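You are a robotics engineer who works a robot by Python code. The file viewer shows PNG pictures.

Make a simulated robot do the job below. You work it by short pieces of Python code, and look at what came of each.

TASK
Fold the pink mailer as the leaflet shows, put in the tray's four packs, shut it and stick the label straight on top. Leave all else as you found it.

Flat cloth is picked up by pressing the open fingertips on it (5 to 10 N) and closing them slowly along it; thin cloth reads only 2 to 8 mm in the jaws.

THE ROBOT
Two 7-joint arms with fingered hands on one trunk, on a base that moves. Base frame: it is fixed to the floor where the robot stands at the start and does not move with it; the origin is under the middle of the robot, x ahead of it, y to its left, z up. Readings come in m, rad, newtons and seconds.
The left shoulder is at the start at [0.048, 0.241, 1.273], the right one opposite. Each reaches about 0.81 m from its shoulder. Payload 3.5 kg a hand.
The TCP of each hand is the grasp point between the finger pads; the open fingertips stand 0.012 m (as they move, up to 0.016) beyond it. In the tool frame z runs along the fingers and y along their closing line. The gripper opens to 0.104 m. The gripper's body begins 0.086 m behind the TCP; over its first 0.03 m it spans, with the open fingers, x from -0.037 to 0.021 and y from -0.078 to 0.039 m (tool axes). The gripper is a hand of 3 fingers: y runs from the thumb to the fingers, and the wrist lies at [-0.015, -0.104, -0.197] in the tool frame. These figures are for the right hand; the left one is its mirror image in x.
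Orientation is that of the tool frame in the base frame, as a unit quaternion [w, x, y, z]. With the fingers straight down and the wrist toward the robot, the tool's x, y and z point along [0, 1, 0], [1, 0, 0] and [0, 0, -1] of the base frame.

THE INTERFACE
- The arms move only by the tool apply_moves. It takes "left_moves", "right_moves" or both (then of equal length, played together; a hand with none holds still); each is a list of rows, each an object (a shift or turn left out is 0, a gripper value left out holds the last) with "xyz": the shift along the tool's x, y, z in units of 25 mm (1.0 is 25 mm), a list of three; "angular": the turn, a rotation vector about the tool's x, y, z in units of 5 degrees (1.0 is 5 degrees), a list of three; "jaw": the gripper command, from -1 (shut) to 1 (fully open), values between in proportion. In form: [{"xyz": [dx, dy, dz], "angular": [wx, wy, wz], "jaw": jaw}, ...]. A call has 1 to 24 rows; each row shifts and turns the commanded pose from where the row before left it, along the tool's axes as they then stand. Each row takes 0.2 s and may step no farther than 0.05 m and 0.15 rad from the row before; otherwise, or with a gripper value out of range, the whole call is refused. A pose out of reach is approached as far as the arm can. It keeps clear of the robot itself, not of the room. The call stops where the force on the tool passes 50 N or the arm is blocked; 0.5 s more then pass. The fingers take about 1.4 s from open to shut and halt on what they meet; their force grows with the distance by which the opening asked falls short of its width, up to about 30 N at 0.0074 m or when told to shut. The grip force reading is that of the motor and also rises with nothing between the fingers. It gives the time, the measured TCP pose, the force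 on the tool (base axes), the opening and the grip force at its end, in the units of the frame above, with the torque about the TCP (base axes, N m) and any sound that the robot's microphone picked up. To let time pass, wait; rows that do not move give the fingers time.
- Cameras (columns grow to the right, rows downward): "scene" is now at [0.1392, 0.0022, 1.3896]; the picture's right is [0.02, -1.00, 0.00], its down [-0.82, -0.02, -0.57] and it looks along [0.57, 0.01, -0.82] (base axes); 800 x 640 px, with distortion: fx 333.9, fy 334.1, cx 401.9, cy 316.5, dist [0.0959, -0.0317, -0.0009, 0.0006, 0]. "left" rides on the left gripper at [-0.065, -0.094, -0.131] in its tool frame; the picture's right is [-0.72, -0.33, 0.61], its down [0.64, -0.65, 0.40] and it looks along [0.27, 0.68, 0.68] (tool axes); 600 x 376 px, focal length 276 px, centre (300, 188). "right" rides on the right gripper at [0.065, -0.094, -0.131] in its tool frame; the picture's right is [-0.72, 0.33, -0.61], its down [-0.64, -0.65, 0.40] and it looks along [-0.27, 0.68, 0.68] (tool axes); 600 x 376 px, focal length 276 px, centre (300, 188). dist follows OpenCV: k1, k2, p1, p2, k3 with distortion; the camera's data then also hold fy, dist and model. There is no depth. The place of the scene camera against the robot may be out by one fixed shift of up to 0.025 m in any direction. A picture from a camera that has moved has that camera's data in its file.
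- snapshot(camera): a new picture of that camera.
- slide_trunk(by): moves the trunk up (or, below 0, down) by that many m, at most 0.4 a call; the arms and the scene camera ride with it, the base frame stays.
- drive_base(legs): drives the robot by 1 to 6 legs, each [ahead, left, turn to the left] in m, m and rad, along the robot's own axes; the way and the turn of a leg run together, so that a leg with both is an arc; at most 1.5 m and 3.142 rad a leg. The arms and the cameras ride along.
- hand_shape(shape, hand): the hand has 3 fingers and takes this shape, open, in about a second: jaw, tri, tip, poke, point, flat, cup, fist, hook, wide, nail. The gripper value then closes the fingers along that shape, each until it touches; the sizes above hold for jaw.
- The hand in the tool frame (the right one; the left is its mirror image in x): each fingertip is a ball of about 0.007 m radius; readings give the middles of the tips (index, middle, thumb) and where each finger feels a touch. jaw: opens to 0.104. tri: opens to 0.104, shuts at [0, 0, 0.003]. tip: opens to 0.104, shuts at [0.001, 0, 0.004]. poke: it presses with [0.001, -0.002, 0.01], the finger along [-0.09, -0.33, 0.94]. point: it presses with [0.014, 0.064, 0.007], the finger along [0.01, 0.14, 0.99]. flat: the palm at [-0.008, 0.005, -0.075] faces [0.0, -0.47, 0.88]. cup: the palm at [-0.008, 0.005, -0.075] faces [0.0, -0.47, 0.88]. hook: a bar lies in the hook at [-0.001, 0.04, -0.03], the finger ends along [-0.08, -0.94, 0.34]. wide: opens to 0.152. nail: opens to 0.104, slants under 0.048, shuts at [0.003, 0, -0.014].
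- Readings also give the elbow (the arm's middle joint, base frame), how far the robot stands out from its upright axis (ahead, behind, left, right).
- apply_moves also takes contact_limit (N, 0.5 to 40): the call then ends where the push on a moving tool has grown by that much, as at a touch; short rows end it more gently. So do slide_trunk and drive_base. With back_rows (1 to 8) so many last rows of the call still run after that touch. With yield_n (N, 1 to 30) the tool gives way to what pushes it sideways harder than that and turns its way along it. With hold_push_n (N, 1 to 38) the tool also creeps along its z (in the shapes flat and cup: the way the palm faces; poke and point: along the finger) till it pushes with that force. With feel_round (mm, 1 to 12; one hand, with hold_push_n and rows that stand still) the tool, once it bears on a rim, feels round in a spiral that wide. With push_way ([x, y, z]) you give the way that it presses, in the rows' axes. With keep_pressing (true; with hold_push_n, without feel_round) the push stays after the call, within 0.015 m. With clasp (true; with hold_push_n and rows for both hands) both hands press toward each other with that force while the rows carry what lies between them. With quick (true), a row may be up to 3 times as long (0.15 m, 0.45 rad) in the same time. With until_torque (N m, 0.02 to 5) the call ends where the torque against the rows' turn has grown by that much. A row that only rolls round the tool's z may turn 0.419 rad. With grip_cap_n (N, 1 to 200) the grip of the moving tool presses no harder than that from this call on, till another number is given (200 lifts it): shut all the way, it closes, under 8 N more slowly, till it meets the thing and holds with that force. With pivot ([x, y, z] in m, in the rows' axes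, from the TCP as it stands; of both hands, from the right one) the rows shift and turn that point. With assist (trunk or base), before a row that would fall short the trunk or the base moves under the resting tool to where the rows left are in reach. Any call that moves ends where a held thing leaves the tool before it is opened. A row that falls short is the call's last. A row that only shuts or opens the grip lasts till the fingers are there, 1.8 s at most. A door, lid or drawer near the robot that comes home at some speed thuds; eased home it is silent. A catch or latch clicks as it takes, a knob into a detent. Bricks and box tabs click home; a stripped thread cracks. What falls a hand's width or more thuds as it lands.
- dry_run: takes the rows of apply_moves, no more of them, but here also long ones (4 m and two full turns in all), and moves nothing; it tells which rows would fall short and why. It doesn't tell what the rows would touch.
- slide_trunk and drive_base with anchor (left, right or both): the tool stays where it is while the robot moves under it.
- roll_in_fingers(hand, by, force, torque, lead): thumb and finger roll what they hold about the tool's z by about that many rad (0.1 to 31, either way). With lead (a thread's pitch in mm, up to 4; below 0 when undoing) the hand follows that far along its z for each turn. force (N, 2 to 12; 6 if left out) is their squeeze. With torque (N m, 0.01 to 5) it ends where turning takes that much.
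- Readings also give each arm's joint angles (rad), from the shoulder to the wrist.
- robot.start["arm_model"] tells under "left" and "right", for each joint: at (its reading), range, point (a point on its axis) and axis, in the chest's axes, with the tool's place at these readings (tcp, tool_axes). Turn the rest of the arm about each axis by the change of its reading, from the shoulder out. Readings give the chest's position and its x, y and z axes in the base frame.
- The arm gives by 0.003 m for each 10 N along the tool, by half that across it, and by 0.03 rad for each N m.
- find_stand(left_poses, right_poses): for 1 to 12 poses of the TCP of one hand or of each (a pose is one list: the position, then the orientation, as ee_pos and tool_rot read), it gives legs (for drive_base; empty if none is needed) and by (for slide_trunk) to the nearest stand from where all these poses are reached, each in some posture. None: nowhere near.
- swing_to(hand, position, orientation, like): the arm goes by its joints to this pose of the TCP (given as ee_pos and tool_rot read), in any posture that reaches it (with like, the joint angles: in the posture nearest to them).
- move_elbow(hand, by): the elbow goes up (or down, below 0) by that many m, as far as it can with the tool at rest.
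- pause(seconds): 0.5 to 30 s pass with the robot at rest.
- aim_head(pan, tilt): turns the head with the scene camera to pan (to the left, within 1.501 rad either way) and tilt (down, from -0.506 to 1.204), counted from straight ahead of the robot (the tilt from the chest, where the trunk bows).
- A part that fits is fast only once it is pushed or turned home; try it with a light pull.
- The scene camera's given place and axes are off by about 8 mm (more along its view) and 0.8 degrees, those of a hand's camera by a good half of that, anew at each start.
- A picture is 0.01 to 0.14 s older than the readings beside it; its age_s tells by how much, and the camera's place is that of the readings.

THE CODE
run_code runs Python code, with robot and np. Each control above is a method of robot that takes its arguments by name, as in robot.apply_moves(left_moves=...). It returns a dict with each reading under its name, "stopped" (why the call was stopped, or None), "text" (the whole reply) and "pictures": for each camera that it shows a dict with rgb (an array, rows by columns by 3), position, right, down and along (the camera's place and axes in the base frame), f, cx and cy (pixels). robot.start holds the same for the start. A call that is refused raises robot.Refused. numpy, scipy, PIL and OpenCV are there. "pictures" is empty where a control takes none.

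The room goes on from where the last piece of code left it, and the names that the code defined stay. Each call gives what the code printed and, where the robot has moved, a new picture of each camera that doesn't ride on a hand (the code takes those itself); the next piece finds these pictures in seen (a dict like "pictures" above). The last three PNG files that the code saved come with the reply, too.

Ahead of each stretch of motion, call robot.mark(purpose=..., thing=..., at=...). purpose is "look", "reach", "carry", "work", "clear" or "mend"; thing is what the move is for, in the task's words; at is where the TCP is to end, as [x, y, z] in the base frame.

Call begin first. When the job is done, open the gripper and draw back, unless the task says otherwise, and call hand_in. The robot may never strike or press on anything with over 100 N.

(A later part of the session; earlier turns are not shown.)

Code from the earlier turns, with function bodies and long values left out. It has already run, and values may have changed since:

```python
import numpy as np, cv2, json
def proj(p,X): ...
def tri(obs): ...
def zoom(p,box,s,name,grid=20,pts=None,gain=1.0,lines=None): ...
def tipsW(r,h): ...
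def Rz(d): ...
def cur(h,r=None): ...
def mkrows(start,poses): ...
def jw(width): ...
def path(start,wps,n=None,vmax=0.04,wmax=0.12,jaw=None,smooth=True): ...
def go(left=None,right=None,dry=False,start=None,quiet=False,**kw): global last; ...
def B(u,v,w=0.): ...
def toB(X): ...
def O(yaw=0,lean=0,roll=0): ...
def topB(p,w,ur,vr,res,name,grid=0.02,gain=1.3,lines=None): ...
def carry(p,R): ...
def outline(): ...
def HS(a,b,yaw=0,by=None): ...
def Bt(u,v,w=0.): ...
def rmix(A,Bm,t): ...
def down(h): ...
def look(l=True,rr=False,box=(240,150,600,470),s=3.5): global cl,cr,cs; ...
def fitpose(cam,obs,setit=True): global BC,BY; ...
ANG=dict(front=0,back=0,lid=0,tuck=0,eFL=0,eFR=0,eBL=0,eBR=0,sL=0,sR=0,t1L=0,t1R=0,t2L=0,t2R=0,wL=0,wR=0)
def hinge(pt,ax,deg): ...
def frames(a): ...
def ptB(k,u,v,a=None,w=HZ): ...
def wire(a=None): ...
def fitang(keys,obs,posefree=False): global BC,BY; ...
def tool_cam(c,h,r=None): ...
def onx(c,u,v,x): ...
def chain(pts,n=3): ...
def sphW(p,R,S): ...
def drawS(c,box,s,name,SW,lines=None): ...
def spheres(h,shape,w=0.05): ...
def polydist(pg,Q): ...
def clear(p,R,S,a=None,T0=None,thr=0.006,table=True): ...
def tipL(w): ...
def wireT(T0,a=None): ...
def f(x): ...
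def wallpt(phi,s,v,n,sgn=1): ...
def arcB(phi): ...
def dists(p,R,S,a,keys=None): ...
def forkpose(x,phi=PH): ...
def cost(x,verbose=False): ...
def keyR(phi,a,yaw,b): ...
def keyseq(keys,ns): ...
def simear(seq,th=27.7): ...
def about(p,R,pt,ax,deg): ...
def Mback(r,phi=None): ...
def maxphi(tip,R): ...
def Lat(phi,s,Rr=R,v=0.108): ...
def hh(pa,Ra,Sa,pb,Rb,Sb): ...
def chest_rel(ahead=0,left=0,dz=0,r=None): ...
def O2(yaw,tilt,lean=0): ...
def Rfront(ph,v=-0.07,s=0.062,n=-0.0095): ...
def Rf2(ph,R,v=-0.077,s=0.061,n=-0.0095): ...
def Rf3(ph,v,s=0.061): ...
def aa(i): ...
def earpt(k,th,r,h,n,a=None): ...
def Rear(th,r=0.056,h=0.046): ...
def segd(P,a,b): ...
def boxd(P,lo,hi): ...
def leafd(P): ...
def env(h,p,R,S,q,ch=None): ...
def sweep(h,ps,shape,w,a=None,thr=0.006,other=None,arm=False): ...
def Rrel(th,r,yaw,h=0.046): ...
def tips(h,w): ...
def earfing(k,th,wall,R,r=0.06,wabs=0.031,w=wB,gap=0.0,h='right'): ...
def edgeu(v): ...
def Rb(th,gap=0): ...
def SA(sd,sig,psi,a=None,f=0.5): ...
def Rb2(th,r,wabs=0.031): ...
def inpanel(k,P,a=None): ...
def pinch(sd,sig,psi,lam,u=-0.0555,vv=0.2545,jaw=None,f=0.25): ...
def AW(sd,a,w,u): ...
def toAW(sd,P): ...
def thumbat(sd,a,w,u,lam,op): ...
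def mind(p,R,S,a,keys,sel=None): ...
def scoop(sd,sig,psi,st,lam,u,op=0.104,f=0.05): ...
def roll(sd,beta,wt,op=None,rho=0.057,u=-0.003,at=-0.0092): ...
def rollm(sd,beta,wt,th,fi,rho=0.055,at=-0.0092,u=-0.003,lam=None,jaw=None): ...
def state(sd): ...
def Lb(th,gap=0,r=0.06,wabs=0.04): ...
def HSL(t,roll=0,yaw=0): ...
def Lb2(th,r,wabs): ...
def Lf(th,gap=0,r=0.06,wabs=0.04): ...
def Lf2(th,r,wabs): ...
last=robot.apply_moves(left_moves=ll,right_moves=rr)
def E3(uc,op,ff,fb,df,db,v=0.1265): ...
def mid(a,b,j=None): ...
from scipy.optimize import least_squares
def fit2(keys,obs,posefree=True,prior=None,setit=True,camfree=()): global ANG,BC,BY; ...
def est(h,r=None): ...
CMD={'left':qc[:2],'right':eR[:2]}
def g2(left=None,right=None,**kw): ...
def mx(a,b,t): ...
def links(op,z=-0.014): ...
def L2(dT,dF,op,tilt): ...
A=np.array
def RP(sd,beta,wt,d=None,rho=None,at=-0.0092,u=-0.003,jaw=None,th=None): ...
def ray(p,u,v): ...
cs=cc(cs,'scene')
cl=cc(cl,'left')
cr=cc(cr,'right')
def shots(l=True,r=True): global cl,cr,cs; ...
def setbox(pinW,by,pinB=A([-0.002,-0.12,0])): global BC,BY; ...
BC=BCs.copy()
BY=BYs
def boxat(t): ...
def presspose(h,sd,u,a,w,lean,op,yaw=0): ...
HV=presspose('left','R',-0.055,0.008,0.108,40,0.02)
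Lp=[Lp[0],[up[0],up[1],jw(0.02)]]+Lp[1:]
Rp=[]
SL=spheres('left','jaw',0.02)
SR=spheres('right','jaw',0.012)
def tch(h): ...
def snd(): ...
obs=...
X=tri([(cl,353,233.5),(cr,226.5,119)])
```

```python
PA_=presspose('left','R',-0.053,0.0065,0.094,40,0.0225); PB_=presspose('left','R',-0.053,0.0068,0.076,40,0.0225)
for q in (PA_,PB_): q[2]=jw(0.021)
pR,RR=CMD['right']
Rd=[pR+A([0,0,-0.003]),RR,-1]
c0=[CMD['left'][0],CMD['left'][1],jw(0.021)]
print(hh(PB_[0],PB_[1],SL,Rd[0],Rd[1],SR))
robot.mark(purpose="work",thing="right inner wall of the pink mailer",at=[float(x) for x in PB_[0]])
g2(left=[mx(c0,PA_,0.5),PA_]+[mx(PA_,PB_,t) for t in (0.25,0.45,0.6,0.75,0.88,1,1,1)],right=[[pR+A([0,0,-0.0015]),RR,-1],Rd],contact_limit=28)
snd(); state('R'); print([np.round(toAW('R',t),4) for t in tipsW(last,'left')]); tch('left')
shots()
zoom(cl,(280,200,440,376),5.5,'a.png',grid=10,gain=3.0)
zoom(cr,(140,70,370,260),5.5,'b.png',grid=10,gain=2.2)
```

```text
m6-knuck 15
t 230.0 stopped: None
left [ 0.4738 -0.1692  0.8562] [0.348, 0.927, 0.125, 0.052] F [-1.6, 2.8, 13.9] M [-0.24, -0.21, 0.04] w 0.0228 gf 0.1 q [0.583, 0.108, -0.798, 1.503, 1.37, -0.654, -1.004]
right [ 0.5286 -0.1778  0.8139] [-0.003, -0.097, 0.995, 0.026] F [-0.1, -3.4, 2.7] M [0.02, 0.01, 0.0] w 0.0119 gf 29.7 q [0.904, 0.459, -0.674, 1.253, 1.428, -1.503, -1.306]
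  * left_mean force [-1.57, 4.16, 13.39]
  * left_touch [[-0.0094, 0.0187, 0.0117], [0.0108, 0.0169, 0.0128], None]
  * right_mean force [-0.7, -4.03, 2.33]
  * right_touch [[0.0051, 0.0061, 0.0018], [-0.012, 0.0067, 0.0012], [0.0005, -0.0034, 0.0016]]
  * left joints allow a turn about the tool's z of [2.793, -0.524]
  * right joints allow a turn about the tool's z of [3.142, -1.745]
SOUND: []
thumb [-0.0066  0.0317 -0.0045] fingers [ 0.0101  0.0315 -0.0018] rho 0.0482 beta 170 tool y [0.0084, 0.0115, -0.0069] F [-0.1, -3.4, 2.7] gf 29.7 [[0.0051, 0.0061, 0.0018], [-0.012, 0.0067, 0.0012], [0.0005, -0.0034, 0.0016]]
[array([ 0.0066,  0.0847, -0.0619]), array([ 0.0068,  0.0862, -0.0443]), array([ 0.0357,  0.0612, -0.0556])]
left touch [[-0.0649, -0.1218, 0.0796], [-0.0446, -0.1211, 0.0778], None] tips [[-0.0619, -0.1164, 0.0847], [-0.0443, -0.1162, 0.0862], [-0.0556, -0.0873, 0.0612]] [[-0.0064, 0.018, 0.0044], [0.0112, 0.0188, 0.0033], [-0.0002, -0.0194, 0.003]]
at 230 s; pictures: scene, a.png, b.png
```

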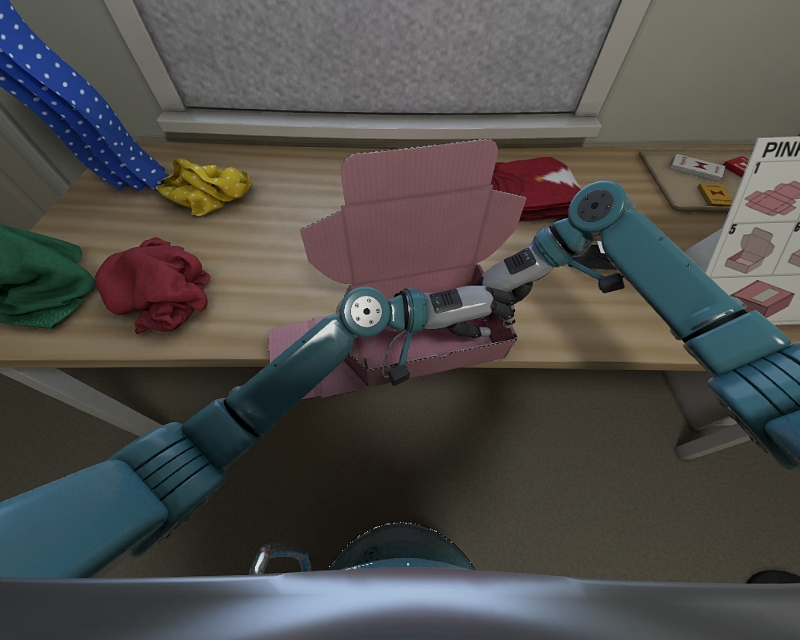

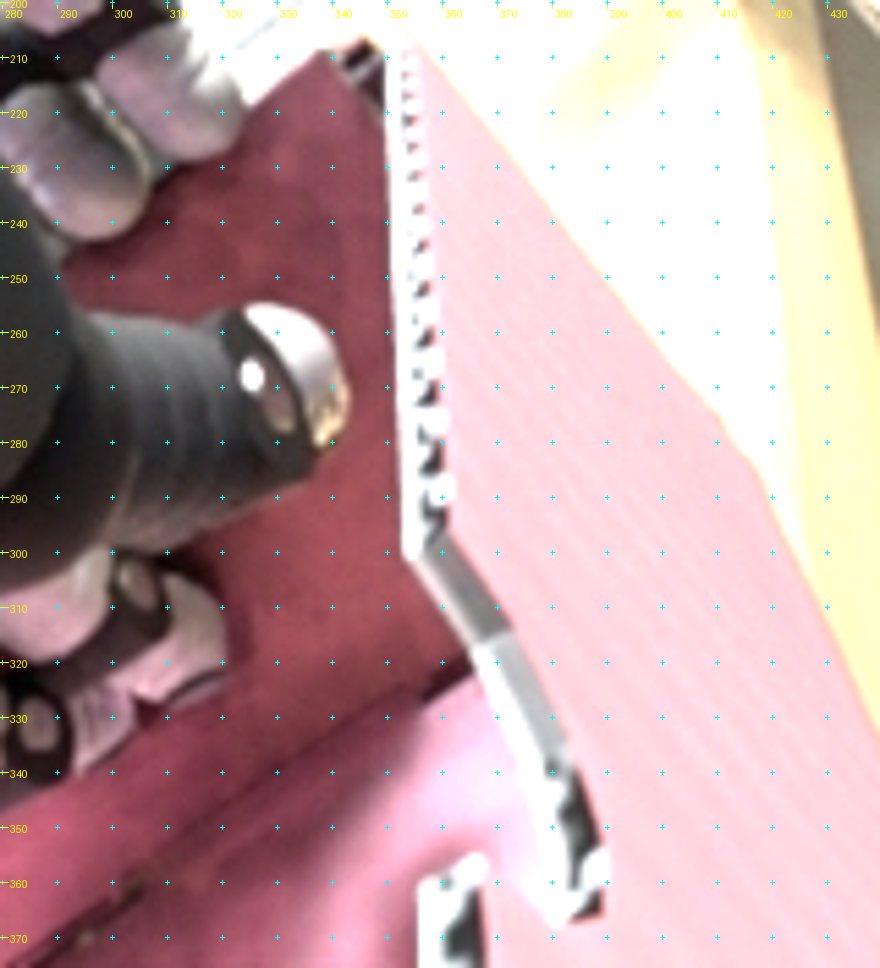

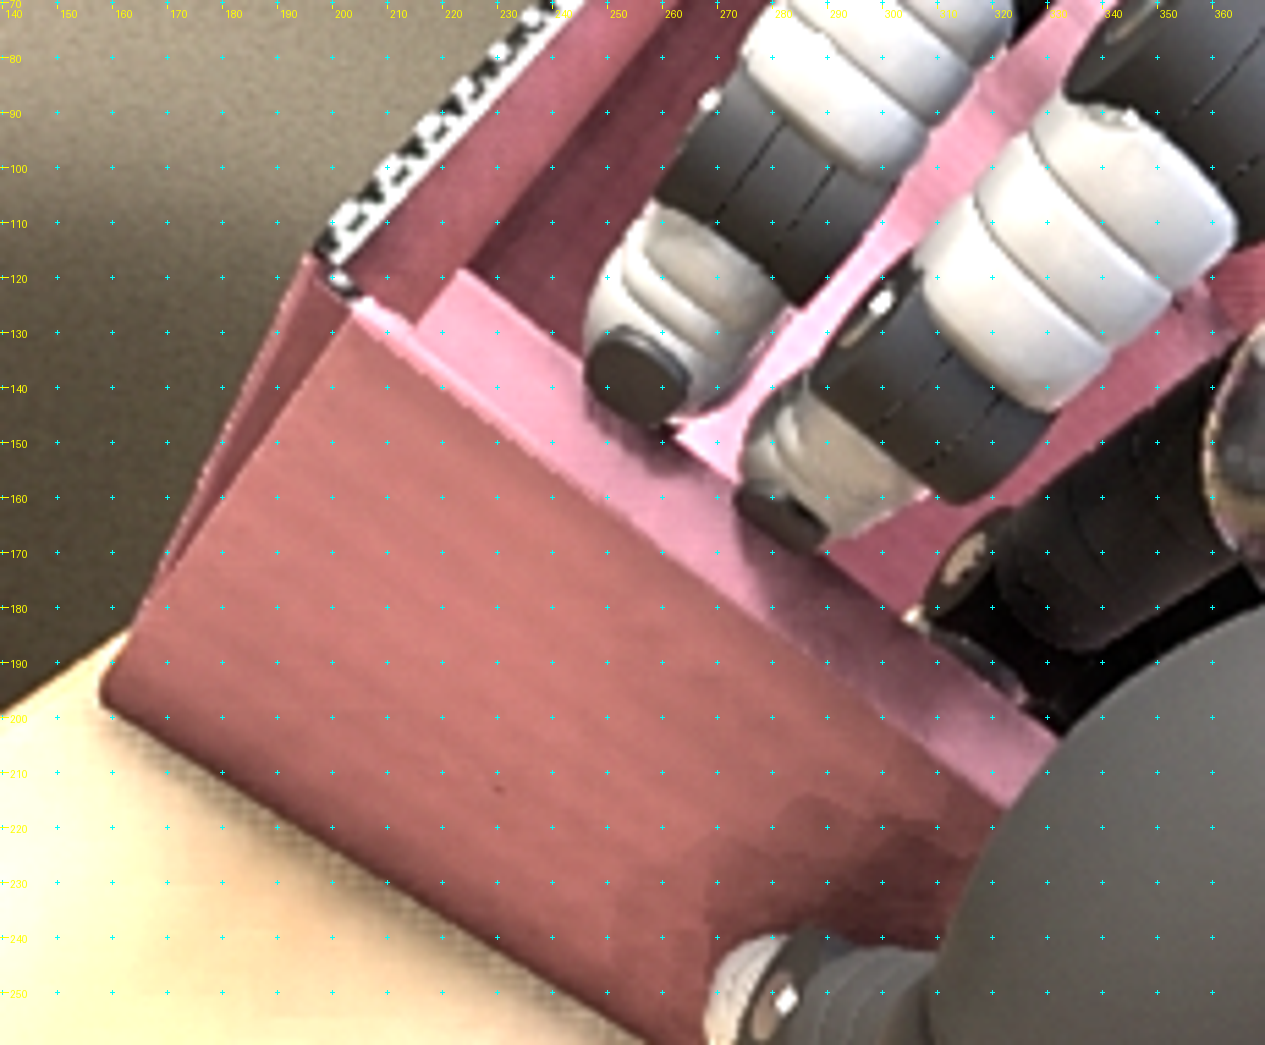

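```python
c0=[CMD['left'][0],CMD['left'][1],jw(0.021)]
dn=A([0,0.0015,-0.014])
g2(left=[[c0[0]+dn*t,c0[1],c0[2]] for t in (0.2,0.4,0.6,0.8,1,1,1)],contact_limit=24)
snd(); state('R'); print([np.round(toAW('R',t),4) for t in tipsW(last,'left')]); tch('left')
shots()
zoom(cl,(260,190,440,376),5.5,'a.png',grid=10,gain=3.0)
zoom(cr,(140,70,370,260),5.5,'b.png',grid=10,gain=2.2)
```

```text
t 231.9 stopped: None
left [ 0.4741 -0.1689  0.8538] [0.361, 0.923, 0.123, 0.055] F [-6.1, 2.1, 30.9] M [-0.57, -0.44, -0.1] w 0.0236 gf 0.1 q [0.571, 0.101, -0.787, 1.482, 1.422, -0.646, -1.075]
  * left_mean force [-5.12, 3.58, 30.26]
  * left_touch [[-0.0091, 0.0188, 0.0127], [0.0109, 0.0177, 0.0116], None]
  * right_mean force [1.99, -5.1, 0.48]
  * right_touch [[0.005, 0.0044, 0.0021], [-0.0123, 0.0069, 0.0022], [-0.0009, -0.0029, 0.0007]]
  * left joints allow a turn about the tool's z of [2.793, -0.524]
SOUND: []
thumb [-0.007   0.0316 -0.0046] fingers [ 0.01    0.0311 -0.0013] rho 0.0486 beta 171 tool y [0.009, 0.0115, -0.0069] F [2.3, -3.2, -0.4] gf 29.8 [[0.005, 0.0044, 0.0021], [-0.0123, 0.0069, 0.0022], [-0.0009, -0.0029, 0.0007]]
[array([ 0.0063,  0.0831, -0.0602]), array([ 0.0072,  0.0843, -0.044 ]), array([ 0.0354,  0.0584, -0.0551])]
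left touch [[-0.0642, -0.1222, 0.0771], [-0.0442, -0.1206, 0.0775], None] tips [[-0.0602, -0.1167, 0.0831], [-0.044, -0.1158, 0.0843], [-0.0551, -0.0876, 0.0584]] [[-0.005, 0.0188, 0.0047], [0.0112, 0.0188, 0.0033], [-0.0002, -0.0194, 0.003]]
at 232 s; pictures: scene, a.png, b.png
```

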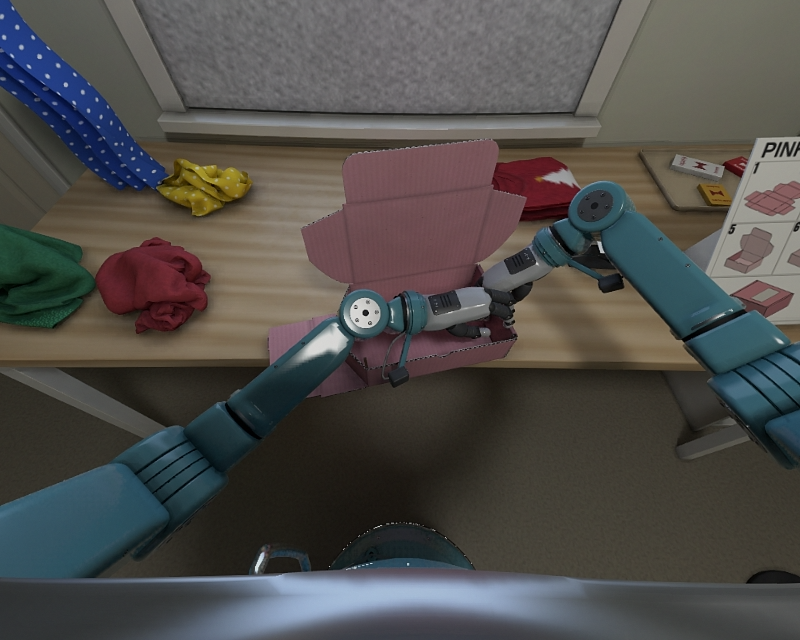

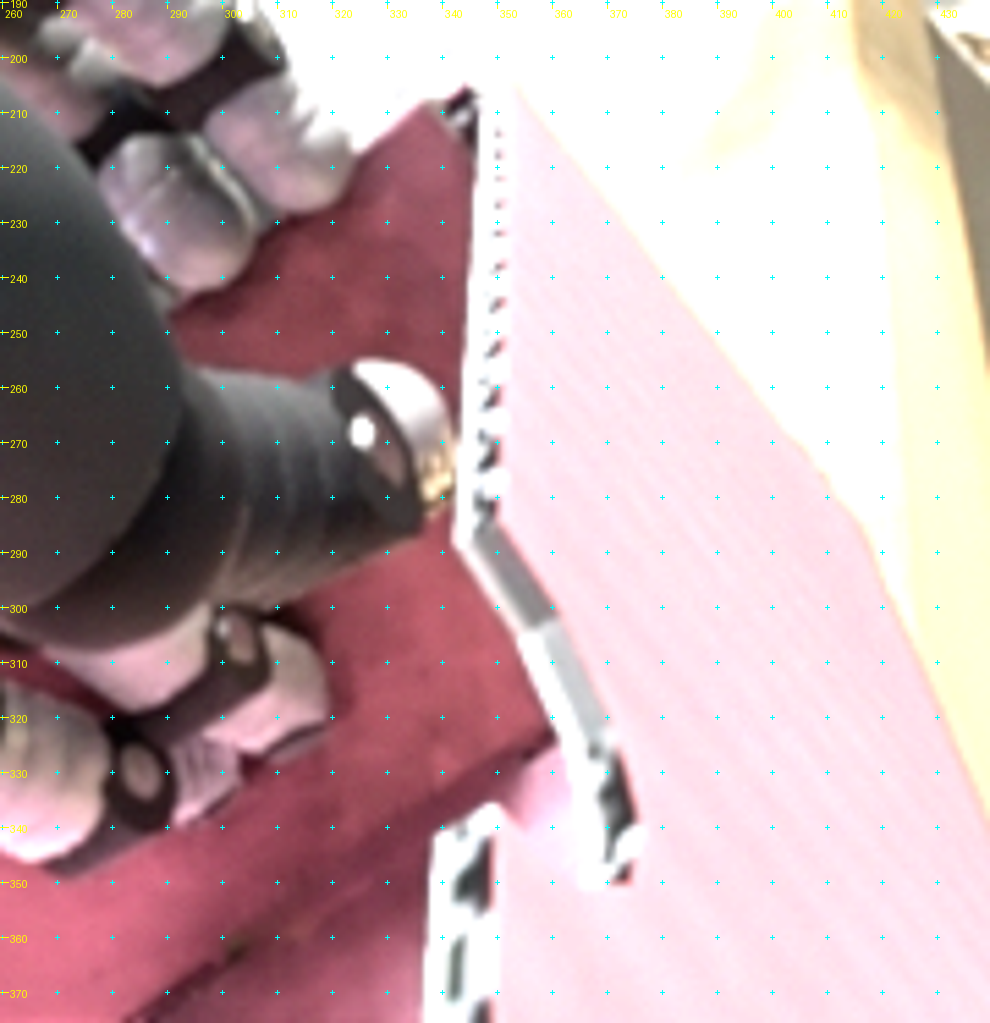

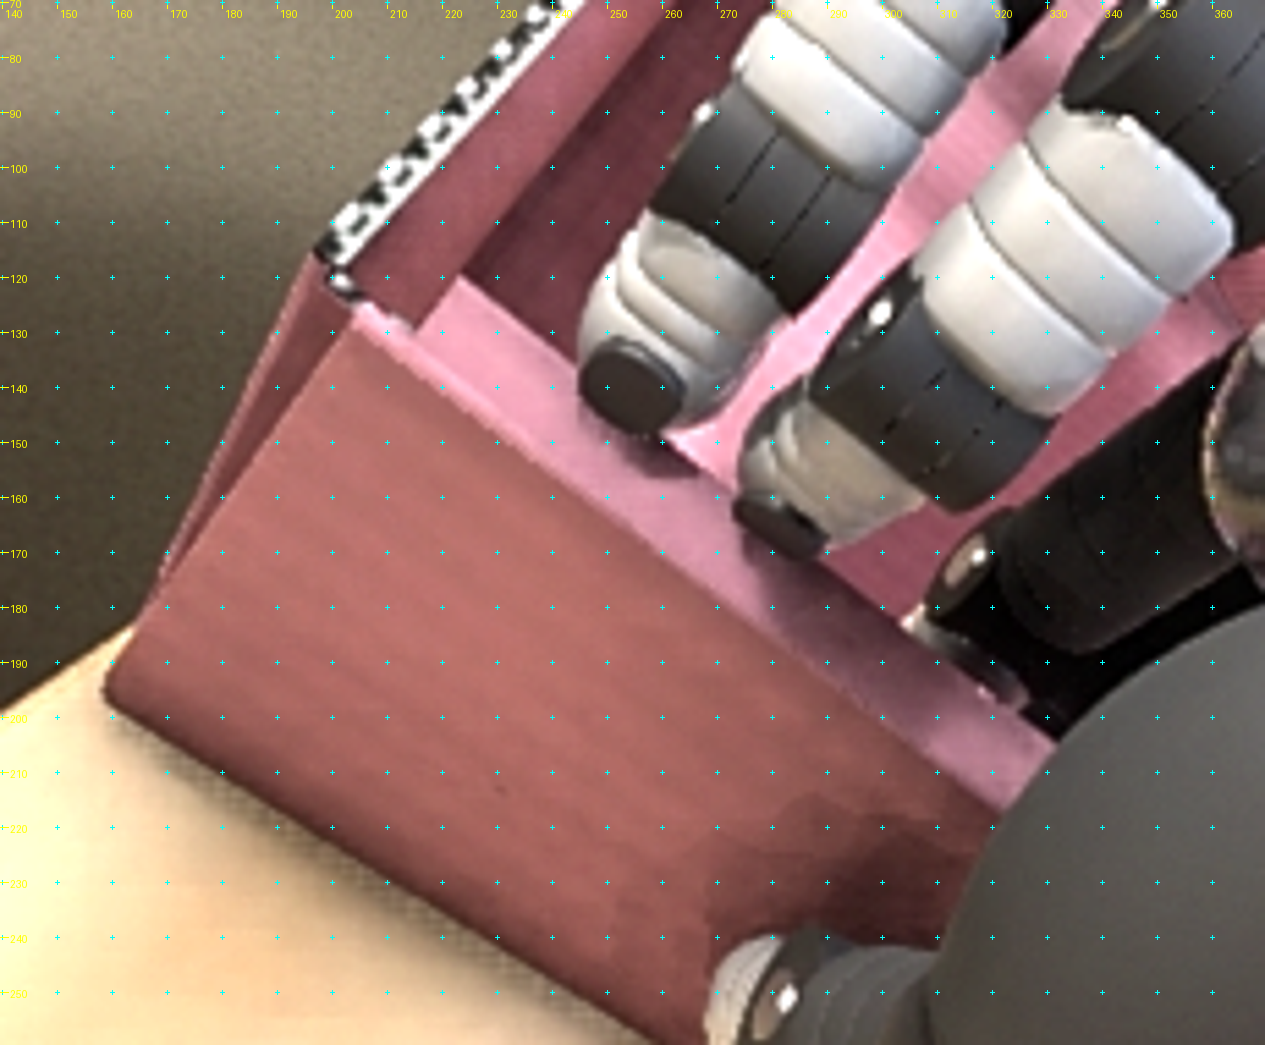

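```python
pR,RR=CMD['right']
thc=toB(cur('right')[0]+cur('right')[1]@A(last['right_touch'][2]))
P5=about(pR,RR,thc,[1,0,0],-5); P5=[P5[0],P5[1],-1]; c0=[pR,RR,-1]
g2(right=[mx(c0,P5,t) for t in (0.25,0.5,0.75,1.0,1.0,1.0)],grip_cap_n=9)
snd(); state('R'); print([np.round(toAW('R',t),4) for t in tipsW(last,'left')]); tch('left')
shots()
zoom(cl,(260,190,440,376),5.5,'a.png',grid=10,gain=3.0)
zoom(cr,(140,70,370,260),5.5,'b.png',grid=10,gain=2.2)
```

```text
t 233.6 stopped: None
right [ 0.5287 -0.1759  0.8142] [0.006, -0.098, 0.995, -0.018] F [2.6, -2.3, 1.6] M [-0.02, -0.02, 0.02] w 0.01 gf 9.6 q [0.92, 0.457, -0.716, 1.302, 1.356, -1.503, -1.239]
  * left_mean force [-4.24, 2.61, 29.21]
  * left_touch [[-0.0101, 0.0182, 0.0117], [0.0093, 0.0153, 0.0118], None]
  * right_mean force [2.83, -2.28, 0.87]
  * right_touch [[0.0055, 0.0041, 0.0032], [-0.0118, 0.0055, 0.0041], [0.0011, -0.0053, 0.0016]]
  * right joints allow a turn about the tool's z of [3.142, -1.92]
  * heard click, click
SOUND: ['heard: click, click']
thumb [-0.0076  0.0323 -0.0054] fingers [0.0132 0.0302 0.    ] rho 0.0500 beta 167 tool y [0.0104, 0.0129, -0.0096] F [2.6, -2.3, 1.6] gf 9.6 [[0.0055, 0.0041, 0.0032], [-0.0118, 0.0055, 0.0041], [0.0011, -0.0053, 0.0016]]
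[array([ 0.0082,  0.0821, -0.0622]), array([ 0.008 ,  0.0808, -0.0452]), array([ 0.0356,  0.0576, -0.0558])]
left touch [[-0.0658, -0.121, 0.0764], [-0.0464, -0.1189, 0.0745], None] tips [[-0.0622, -0.1148, 0.0821], [-0.0452, -0.115, 0.0808], [-0.0558, -0.0874, 0.0576]] [[-0.0064, 0.0174, 0.0033], [0.0106, 0.0166, 0.0046], [-0.0002, -0.0194, 0.003]]
at 234 s; pictures: scene, a.png, b.png
```

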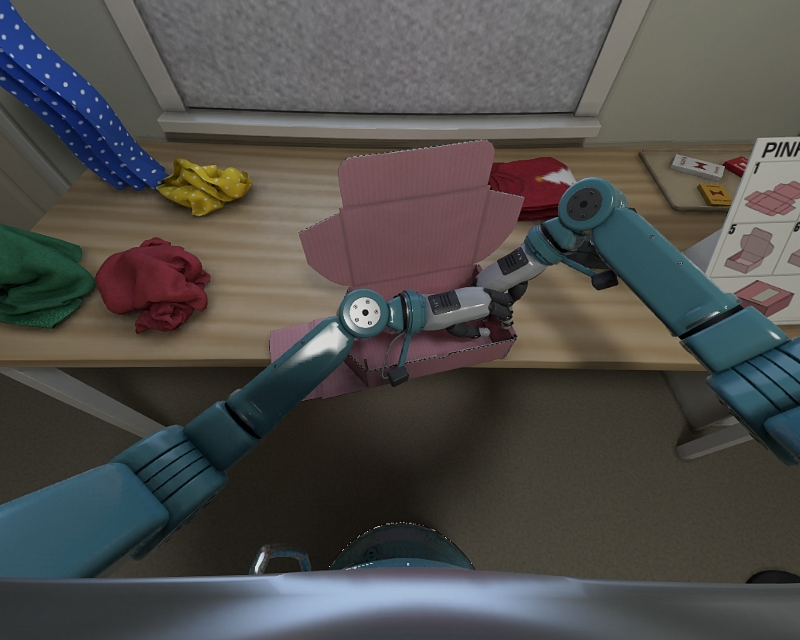

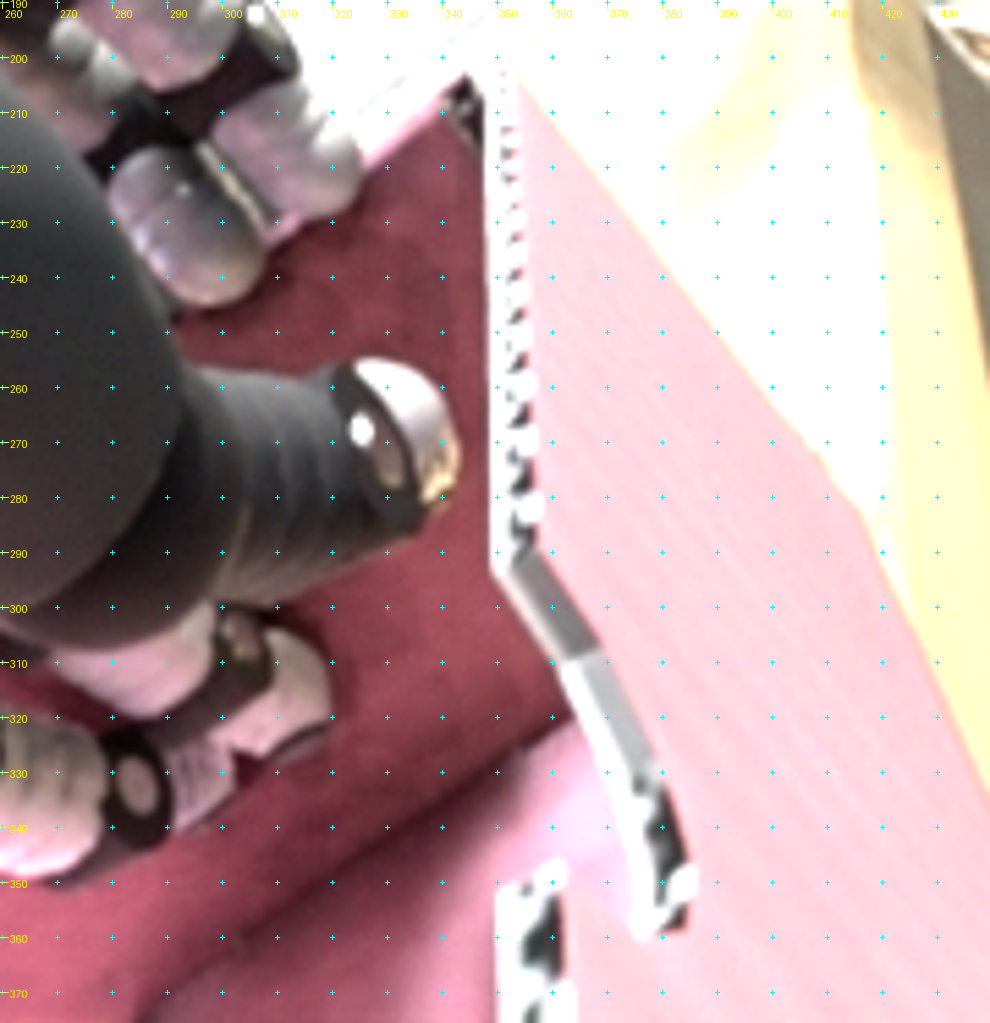

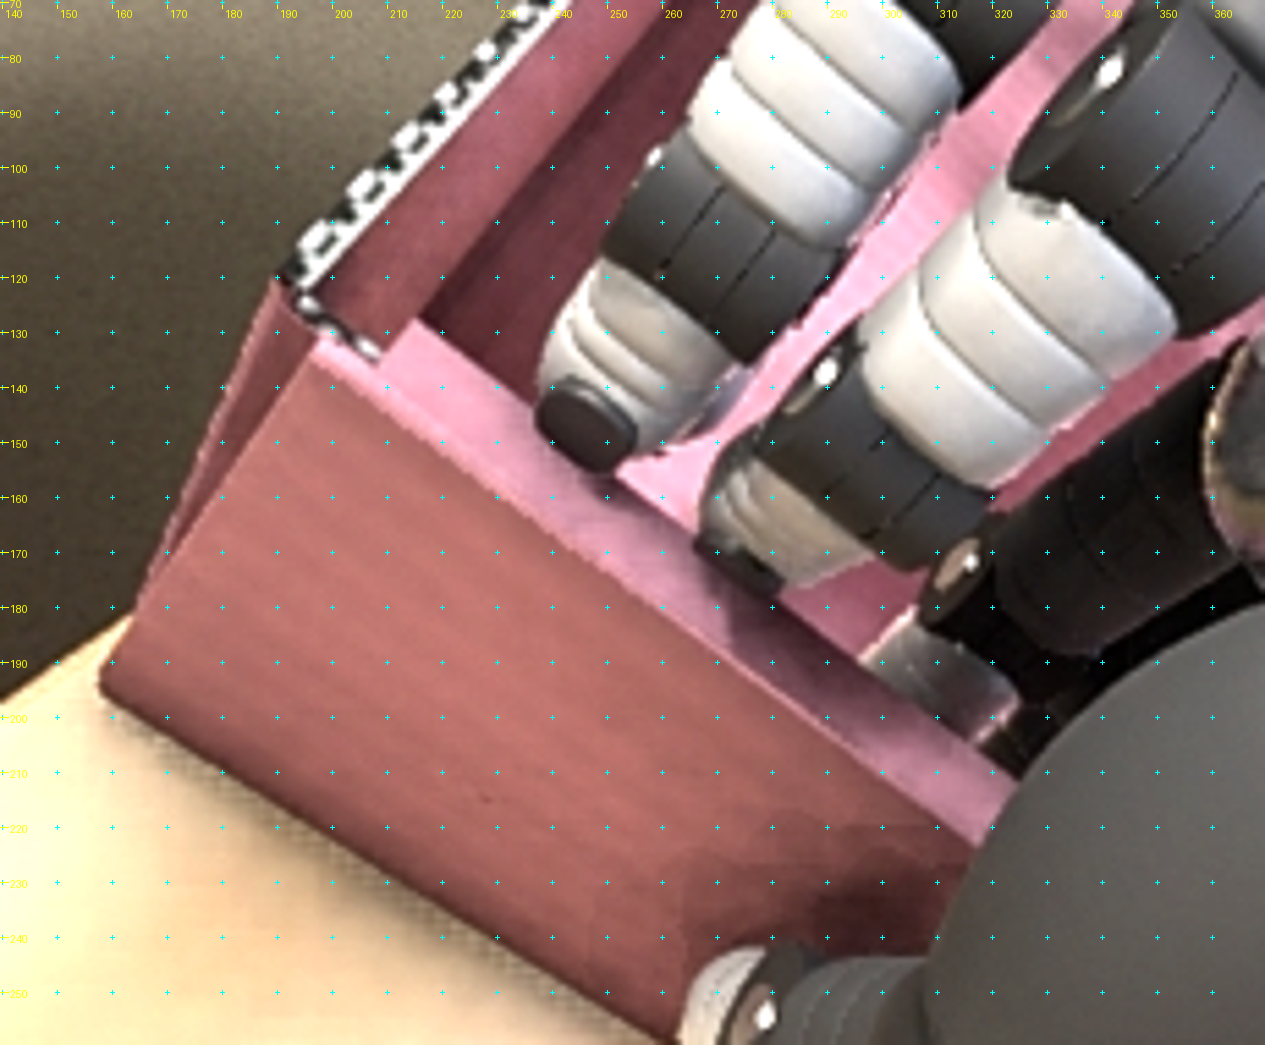

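```python
zoom(cs,(255,220,540,420),4.7,'a.png',grid=10,gain=1.5)
zoom(cr,(0,0,600,376),2.2,'b.png',grid=50,gain=1.5)
```

```text
at 234 s; pictures: a.png, b.png
```

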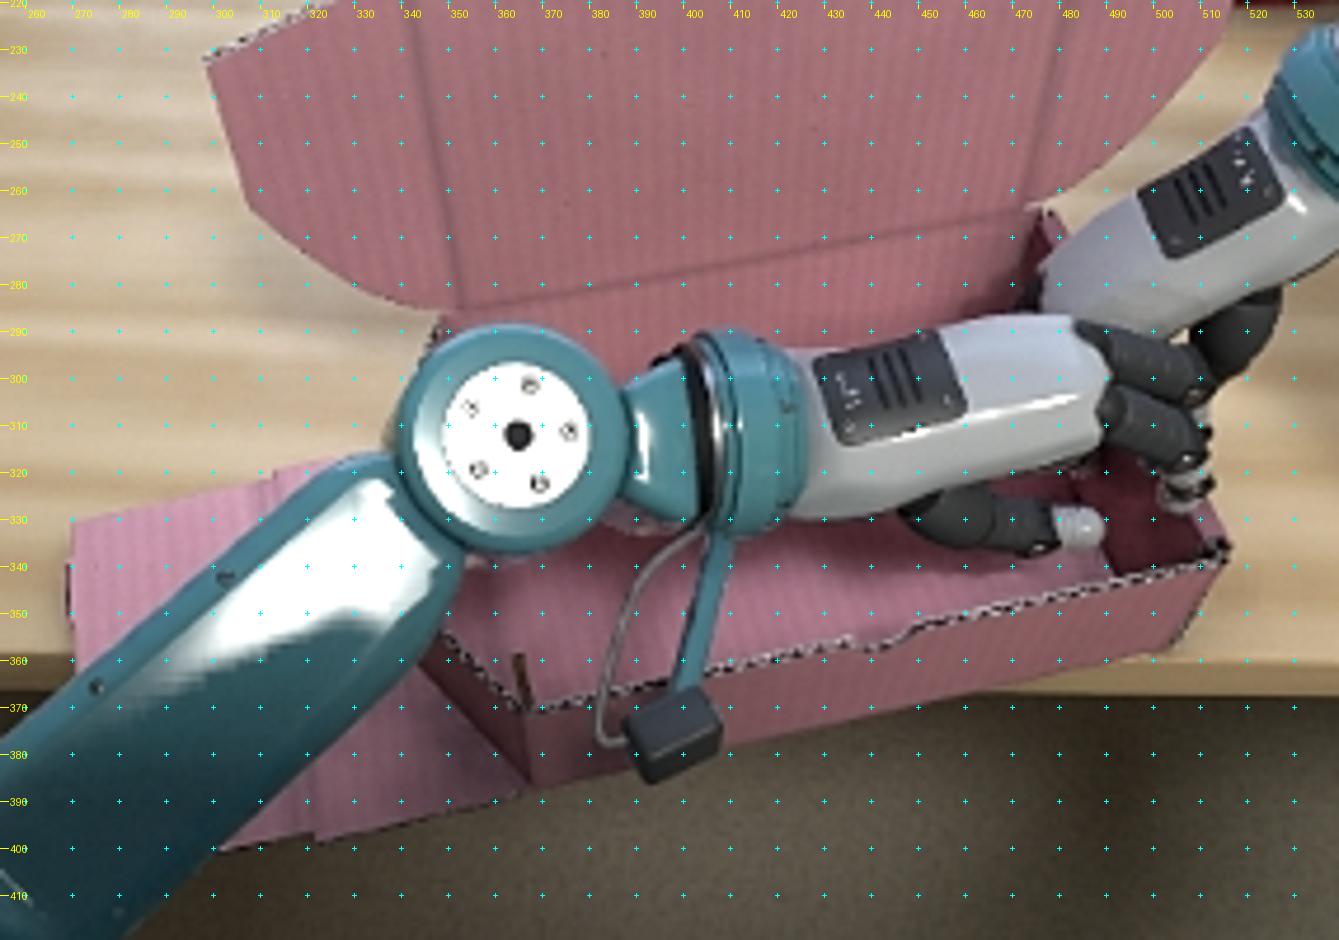

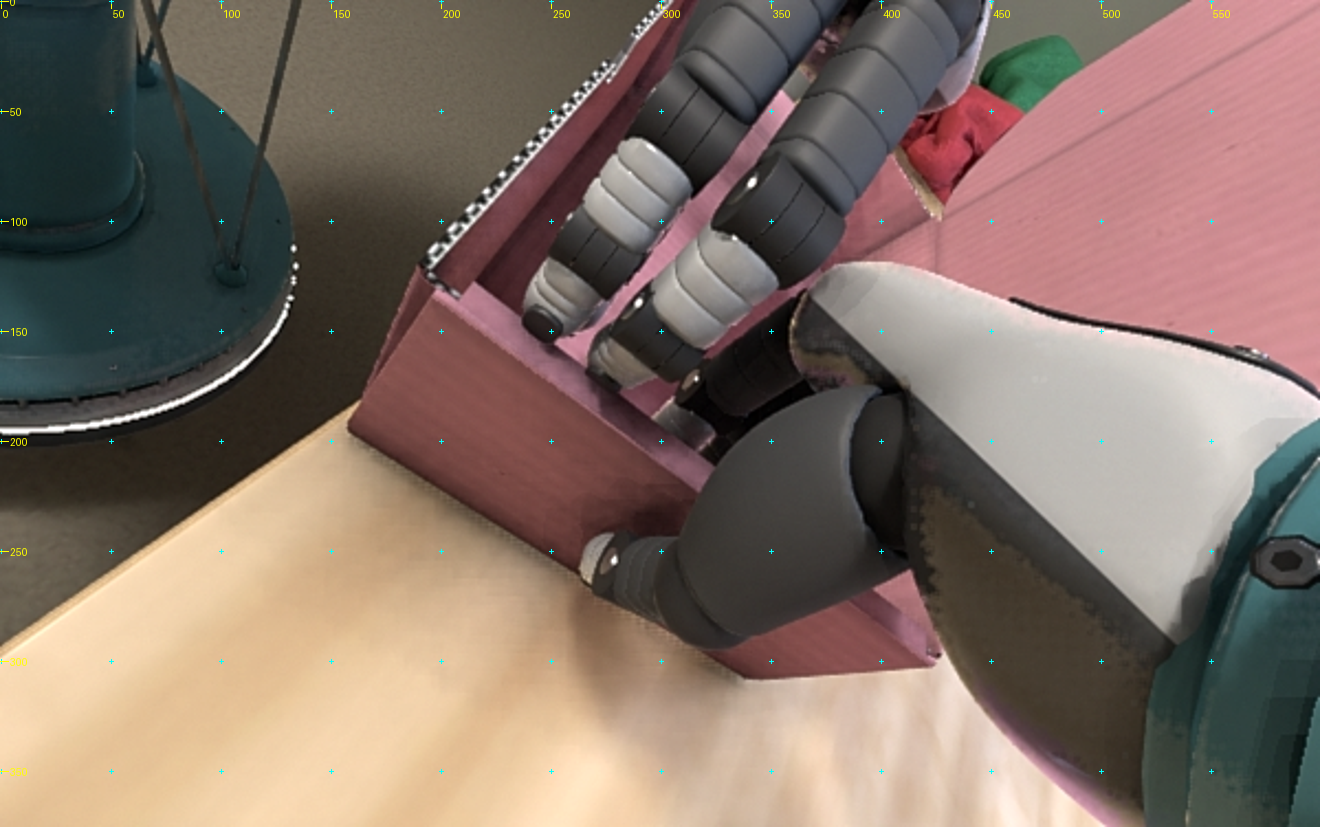

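```python
obs=[(cs,'front',-0.1525,0.1193,366,370.5),(cs,'front',-0.1525,-0.1193,514.5,338),(cs,'floor',-0.08,-0.123,503.5,357),(cs,'floor',-0.08,0.121,368,388),
(cs,'t2L',0.0737,0.273,270,330.5),(cs,'back',0.1505,-0.1193,476.5,263),(cs,'back',0.1505,0.1193,348,286.5),(cs,'sL',-0.08,0.1955,321.5,398.5),
(cr,'floor',-0.08,-0.123,158,195),(cr,'front',-0.1525,-0.1193,192.5,120),(cr,'sR',-0.08,-0.1955,198,132),(cr,'floor',0.08,-0.123,339,308)]
fit2(['front','back','sR'],obs)
ANG.update(sR=90,t1R=90,t2R=90,eFL=60,eBL=60,sL=0,t1L=0,t2L=0)
print([round(float(edgeu(v)),4) for v in (-0.12,0,0.12,0.25)])
for e in (50,55,60,65): print(e,np.round(proj(cs,B(*ptB('eFL',-0.145,0.17,dict(ANG,eFL=e),0.0015))),1),np.round(proj(cs,B(*ptB('eFL',-0.082,0.194,dict(ANG,eFL=e),0.0015))),1))
state('R')
c=HS.__code__; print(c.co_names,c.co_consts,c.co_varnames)
c=scoop.__code__; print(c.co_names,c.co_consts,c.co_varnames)
c=SA.__code__; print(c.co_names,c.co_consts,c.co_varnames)
def lamof(q): 
    y=q[1][:,1]; return round(float(np.degrees(np.arcsin(y[2]))),1)
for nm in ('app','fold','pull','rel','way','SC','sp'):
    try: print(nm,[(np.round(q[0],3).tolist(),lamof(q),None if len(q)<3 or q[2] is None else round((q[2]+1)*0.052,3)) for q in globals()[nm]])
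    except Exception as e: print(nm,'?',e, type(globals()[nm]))
```

```text
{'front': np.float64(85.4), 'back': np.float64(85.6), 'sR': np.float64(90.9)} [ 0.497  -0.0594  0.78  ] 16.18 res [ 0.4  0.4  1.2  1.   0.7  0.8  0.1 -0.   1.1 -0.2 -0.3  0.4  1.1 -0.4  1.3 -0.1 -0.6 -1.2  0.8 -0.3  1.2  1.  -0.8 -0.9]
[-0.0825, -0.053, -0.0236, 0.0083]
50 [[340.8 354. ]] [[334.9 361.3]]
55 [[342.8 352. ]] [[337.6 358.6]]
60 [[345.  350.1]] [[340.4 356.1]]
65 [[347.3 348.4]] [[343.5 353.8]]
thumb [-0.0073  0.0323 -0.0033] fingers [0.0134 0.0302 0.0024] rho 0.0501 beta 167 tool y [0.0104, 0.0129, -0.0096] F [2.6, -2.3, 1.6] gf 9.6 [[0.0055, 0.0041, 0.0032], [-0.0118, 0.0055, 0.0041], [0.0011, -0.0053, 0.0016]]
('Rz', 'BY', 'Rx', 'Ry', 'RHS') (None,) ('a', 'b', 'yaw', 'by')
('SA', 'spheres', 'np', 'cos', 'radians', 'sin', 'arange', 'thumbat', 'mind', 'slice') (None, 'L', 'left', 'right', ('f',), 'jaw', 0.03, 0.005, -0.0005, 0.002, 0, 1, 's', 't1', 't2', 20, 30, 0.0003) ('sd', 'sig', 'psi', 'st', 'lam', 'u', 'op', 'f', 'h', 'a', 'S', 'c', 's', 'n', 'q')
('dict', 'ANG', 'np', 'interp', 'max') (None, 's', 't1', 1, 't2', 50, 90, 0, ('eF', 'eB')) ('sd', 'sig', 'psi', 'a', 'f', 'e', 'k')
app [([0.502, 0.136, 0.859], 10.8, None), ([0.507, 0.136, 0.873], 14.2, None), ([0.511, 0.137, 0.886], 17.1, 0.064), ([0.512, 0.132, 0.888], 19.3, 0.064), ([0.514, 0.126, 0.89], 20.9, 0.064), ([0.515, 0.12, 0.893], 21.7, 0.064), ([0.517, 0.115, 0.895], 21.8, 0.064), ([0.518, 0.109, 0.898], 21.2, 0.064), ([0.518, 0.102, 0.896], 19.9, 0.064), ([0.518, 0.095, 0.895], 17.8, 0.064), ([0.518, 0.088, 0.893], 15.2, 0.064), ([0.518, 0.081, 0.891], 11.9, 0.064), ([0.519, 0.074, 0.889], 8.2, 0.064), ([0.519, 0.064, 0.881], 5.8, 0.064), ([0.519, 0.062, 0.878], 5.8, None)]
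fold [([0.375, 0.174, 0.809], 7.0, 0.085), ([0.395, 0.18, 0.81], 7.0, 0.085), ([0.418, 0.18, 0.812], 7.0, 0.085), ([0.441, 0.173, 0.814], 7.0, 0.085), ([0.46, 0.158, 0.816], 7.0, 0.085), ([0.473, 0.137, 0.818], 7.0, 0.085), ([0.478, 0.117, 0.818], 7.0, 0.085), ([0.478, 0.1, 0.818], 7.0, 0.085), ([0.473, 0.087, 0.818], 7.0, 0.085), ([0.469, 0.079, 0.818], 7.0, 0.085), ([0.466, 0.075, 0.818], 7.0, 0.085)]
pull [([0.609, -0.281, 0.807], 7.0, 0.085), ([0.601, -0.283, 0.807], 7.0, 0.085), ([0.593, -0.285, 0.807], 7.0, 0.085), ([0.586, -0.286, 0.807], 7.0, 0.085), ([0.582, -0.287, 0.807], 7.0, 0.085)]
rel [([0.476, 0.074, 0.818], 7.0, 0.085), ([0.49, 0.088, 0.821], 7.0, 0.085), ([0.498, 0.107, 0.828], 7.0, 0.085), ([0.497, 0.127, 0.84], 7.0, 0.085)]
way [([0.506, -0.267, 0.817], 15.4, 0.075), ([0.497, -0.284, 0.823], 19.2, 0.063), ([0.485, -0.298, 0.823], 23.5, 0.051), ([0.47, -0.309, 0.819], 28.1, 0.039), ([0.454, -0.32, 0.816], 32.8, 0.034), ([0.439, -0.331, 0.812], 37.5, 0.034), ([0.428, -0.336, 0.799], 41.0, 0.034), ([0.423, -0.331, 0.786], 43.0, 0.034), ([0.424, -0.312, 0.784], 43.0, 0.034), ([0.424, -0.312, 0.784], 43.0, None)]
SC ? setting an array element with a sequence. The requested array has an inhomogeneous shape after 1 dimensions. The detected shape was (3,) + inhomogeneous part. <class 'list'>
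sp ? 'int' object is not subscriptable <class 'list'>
at 234 s; pictures: none, as the robot has not moved
```

```python
def HX(h,t,roll=0,yaw=0):
    t=np.radians(t); r=np.radians(roll)
    z=A([0,(1 if h=='right' else -1)*np.cos(t),-np.sin(t)]); y0=A([1.,0,0]); x0=np.cross(y0,z); upv=x0 if x0[2]>0 else -x0
    y=np.cos(r)*y0+np.sin(r)*upv
    return Rz(BY+yaw)@np.c_[np.cross(y,z),y,z]
def linksR(op,z=-0.008):
    S=spheres('right','jaw',op); f=S[10:14]; t=S[20:24]
    return A([0,np.interp(-z,-t[:,2],t[:,1]),z]),A([-0.0113,np.interp(-z,-f[:,2],f[:,1]),z])
def ACR(v,wt,wf,op=0.066,tilt=30,uc=0.0):
    lt,lf=linksR(op)
    def f(x):
        R=HX('right',tilt,x[3],x[4]); p=B(*x[:3]); T=toB(p+R@lt); F=toB(p+R@lf)
        return [T[1]-v,F[1]-v,T[2]-wt,F[2]-wf,(T[0]+F[0])/2-uc]
    s=least_squares(f,[0,v,wt,8,0],x_scale=[.001,.001,.001,1,1])
    return [B(*s.x[:3]),HX('right',tilt,s.x[3],s.x[4]),jw(op)]
BCs=BC.copy();BYs=BY
pin0=B(-0.002,-0.12,0); pin1=(pin0+Rz(BY)@A([0.02,0,0]))[:2]+A([0,-0.004]); by1=13
pR,RR=CMD['right']; r0=(toB(pR),Rz(BY).T@RR)
boxat(1); print(BC,[round(float(edgeu(v)),4) for v in (-0.12,0,0.12,0.25)])
PP,_=pinch('L',0,0,43); 
PRE=[PP[0]-PP[1][:,2]*0.035+Rz(BY)@A([0,0.004,0]),PP[1],jw(0.034)]
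m1=[B(-0.06,0.0,0.135),O(-90,42)]; m2=[B(-0.06,0.17,0.125),O(-90,43)]; m3=[B(-0.057,0.285,0.085),O(-90,43)]
boxat(0)
pL,RL=CMD['left']; cL=cur('left')
u1=[cL[0]+A([0,0.001,0.002]),RL,jw(0.021)]; u2=[cL[0]+A([0,0.012,0.03]),RL,jw(0.021)]
Lp=[u1,u2]+path(u2[:2],[m1,m2,m3,PRE[:2]],n=16,jaw=jw(0.034))
N=len(Lp); Rp=[]; ts=[]
for i in range(N):
    s=np.clip((i-2)/7,0,1); t=s*s*(3-2*s); ts.append(t); boxat(t)
    k=np.clip((i-2)/6,0,1)
    R_=Rz(BY)@r0[1]; R_=rmix(R_,O(90,6),k)
    Rp.append([B(*(r0[0]+A([0,-0.001*k,0.0005*k]))),R_,-1 if i<11 else jw(0.045)])
for i,dz in ((15,0.012),(16,0.035),(17,0.06)): Rp[i][0]=Rp[i][0]+A([0,0,dz])
SL=spheres('left','jaw',0.034)
for i in range(N):
    boxat(ts[i]); SR=spheres('right','jaw',0.012 if i<11 else 0.045)
    print(i,toB(Lp[i][0]).round(3),clear(Lp[i][0],Lp[i][1],SL,ANG,thr=0.012),hh(Lp[i][0],Lp[i][1],SL,Rp[i][0],Rp[i][1],SR),'|',clear(Rp[i][0],Rp[i][1],SR,ANG,thr=0.008) if i>10 else '')
boxat(0)
g2(left=Lp,right=Rp,dry=True)
```

```text
[ 0.5227 -0.0563  0.78  ] [-0.1011, -0.0786, -0.0562, -0.0318]
0 [-0.053 -0.098  0.075] eFR:m0+[9] sR:m0+[7] t1R:i0_[5] t2R:i0+[7] m6-palm1 15 | 
1 [-0.05  -0.087  0.103]  m3-palm1 14 | 
2 [-0.047 -0.074  0.108]  m1-knuck 13 | 
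3 [-0.044 -0.046  0.118]  m0-knuck 23 | 
4 [-0.043 -0.019  0.128]  m0-knuck 47 | 
5 [-0.044  0.009  0.134]  m0-knuck 76 | 
6 [-0.049  0.039  0.133]  m0-knuck 107 | 
7 [-0.054  0.068  0.131]  m0-knuck 138 | 
8 [-0.058  0.097  0.129]  m0-i7 167 | 
9 [-0.06   0.127  0.128]  m0-i6 193 | 
10 [-0.06   0.156  0.126]  m0-i6 220 | 
11 [-0.06   0.185  0.12 ]  m0-i6 242 | 
12 [-0.059  0.212  0.11 ]  m0-i6 267 | 
13 [-0.058  0.24   0.101]  m0-i6 292 | 
14 [-0.057  0.268  0.091]  m0-i6 319 | 
15 [-0.057  0.285  0.074]  m0-i6 334 | 
16 [-0.056  0.285  0.044]  m0-i6 337 | 
17 [-0.055  0.285  0.03 ]  m3-i6 343 | 
every row is in reach
left fingertips at the last pose, as now bent (base frame): [[0.4, 0.191, 0.818], [0.418, 0.195, 0.818], [0.401, 0.219, 0.794]]
right fingertips at the last pose, as now bent (base frame): [[0.54, -0.167, 0.871], [0.557, -0.161, 0.872], [0.55, -0.185, 0.871]]
at 234 s; pictures: scene
```

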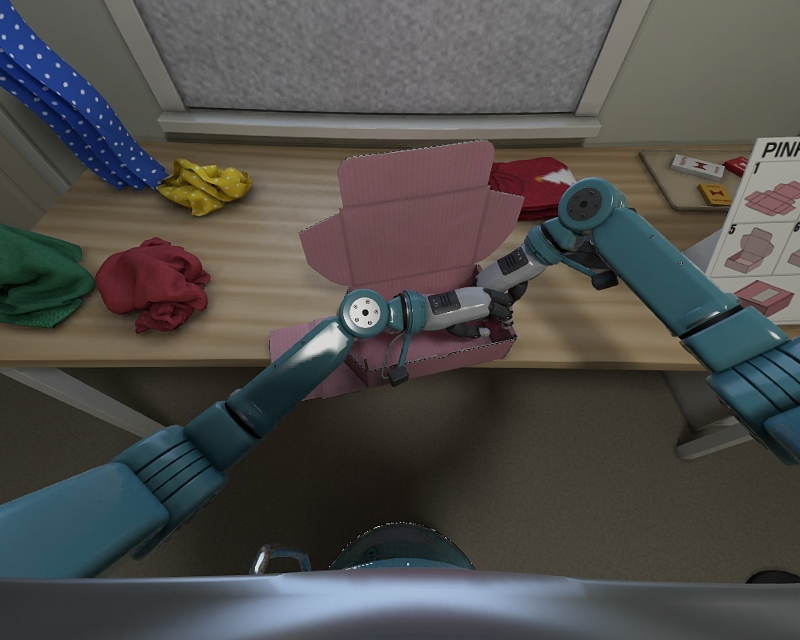

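```python
for i in (15,16,17): Rp[i][0]=Rp[14][0].copy()
for i in range(11,N): Rp[i][2]=jw(0.04)
robot.mark(purpose="reach",thing="left side flap of the pink mailer",at=[float(x) for x in PRE[0]])
g2(left=Lp,right=Rp,grip_cap_n=15)
boxat(1); snd(); state('R')
look(True,True,box=(240,190,560,420),s=4.1)
```

```text
t 237.6 stopped: None
left [0.4031 0.2075 0.8108] [0.365, 0.924, 0.105, 0.043] F [-1.0, 0.6, -0.9] M [0.0, 0.01, -0.02] w 0.0327 gf 0.1 q [0.148, 0.723, -0.147, 1.466, 2.164, -1.312, -1.709]
right [ 0.5466 -0.1761  0.8151] [-0.008, -0.115, 0.992, 0.05] F [0.4, 0.4, 0.4] M [0.01, -0.04, -0.03] w 0.0383 gf 0.0 q [0.97, 0.398, -0.667, 1.065, 1.466, -1.534, -1.44]
  * left joints allow a turn about the tool's z of [1.92, -1.222]
  * right joints allow a turn about the tool's z of [3.316, -0.698]
SOUND: []
thumb [-0.0269  0.0293 -0.0042] fingers [ 0.0282  0.0337 -0.0012] rho 0.0523 beta 150 tool y [0.0271, 0.027, -0.0282] F [0.4, 0.4, 0.4] gf 0.0 None
at 238 s; pictures: scene, a.png, b.png, c.png
```

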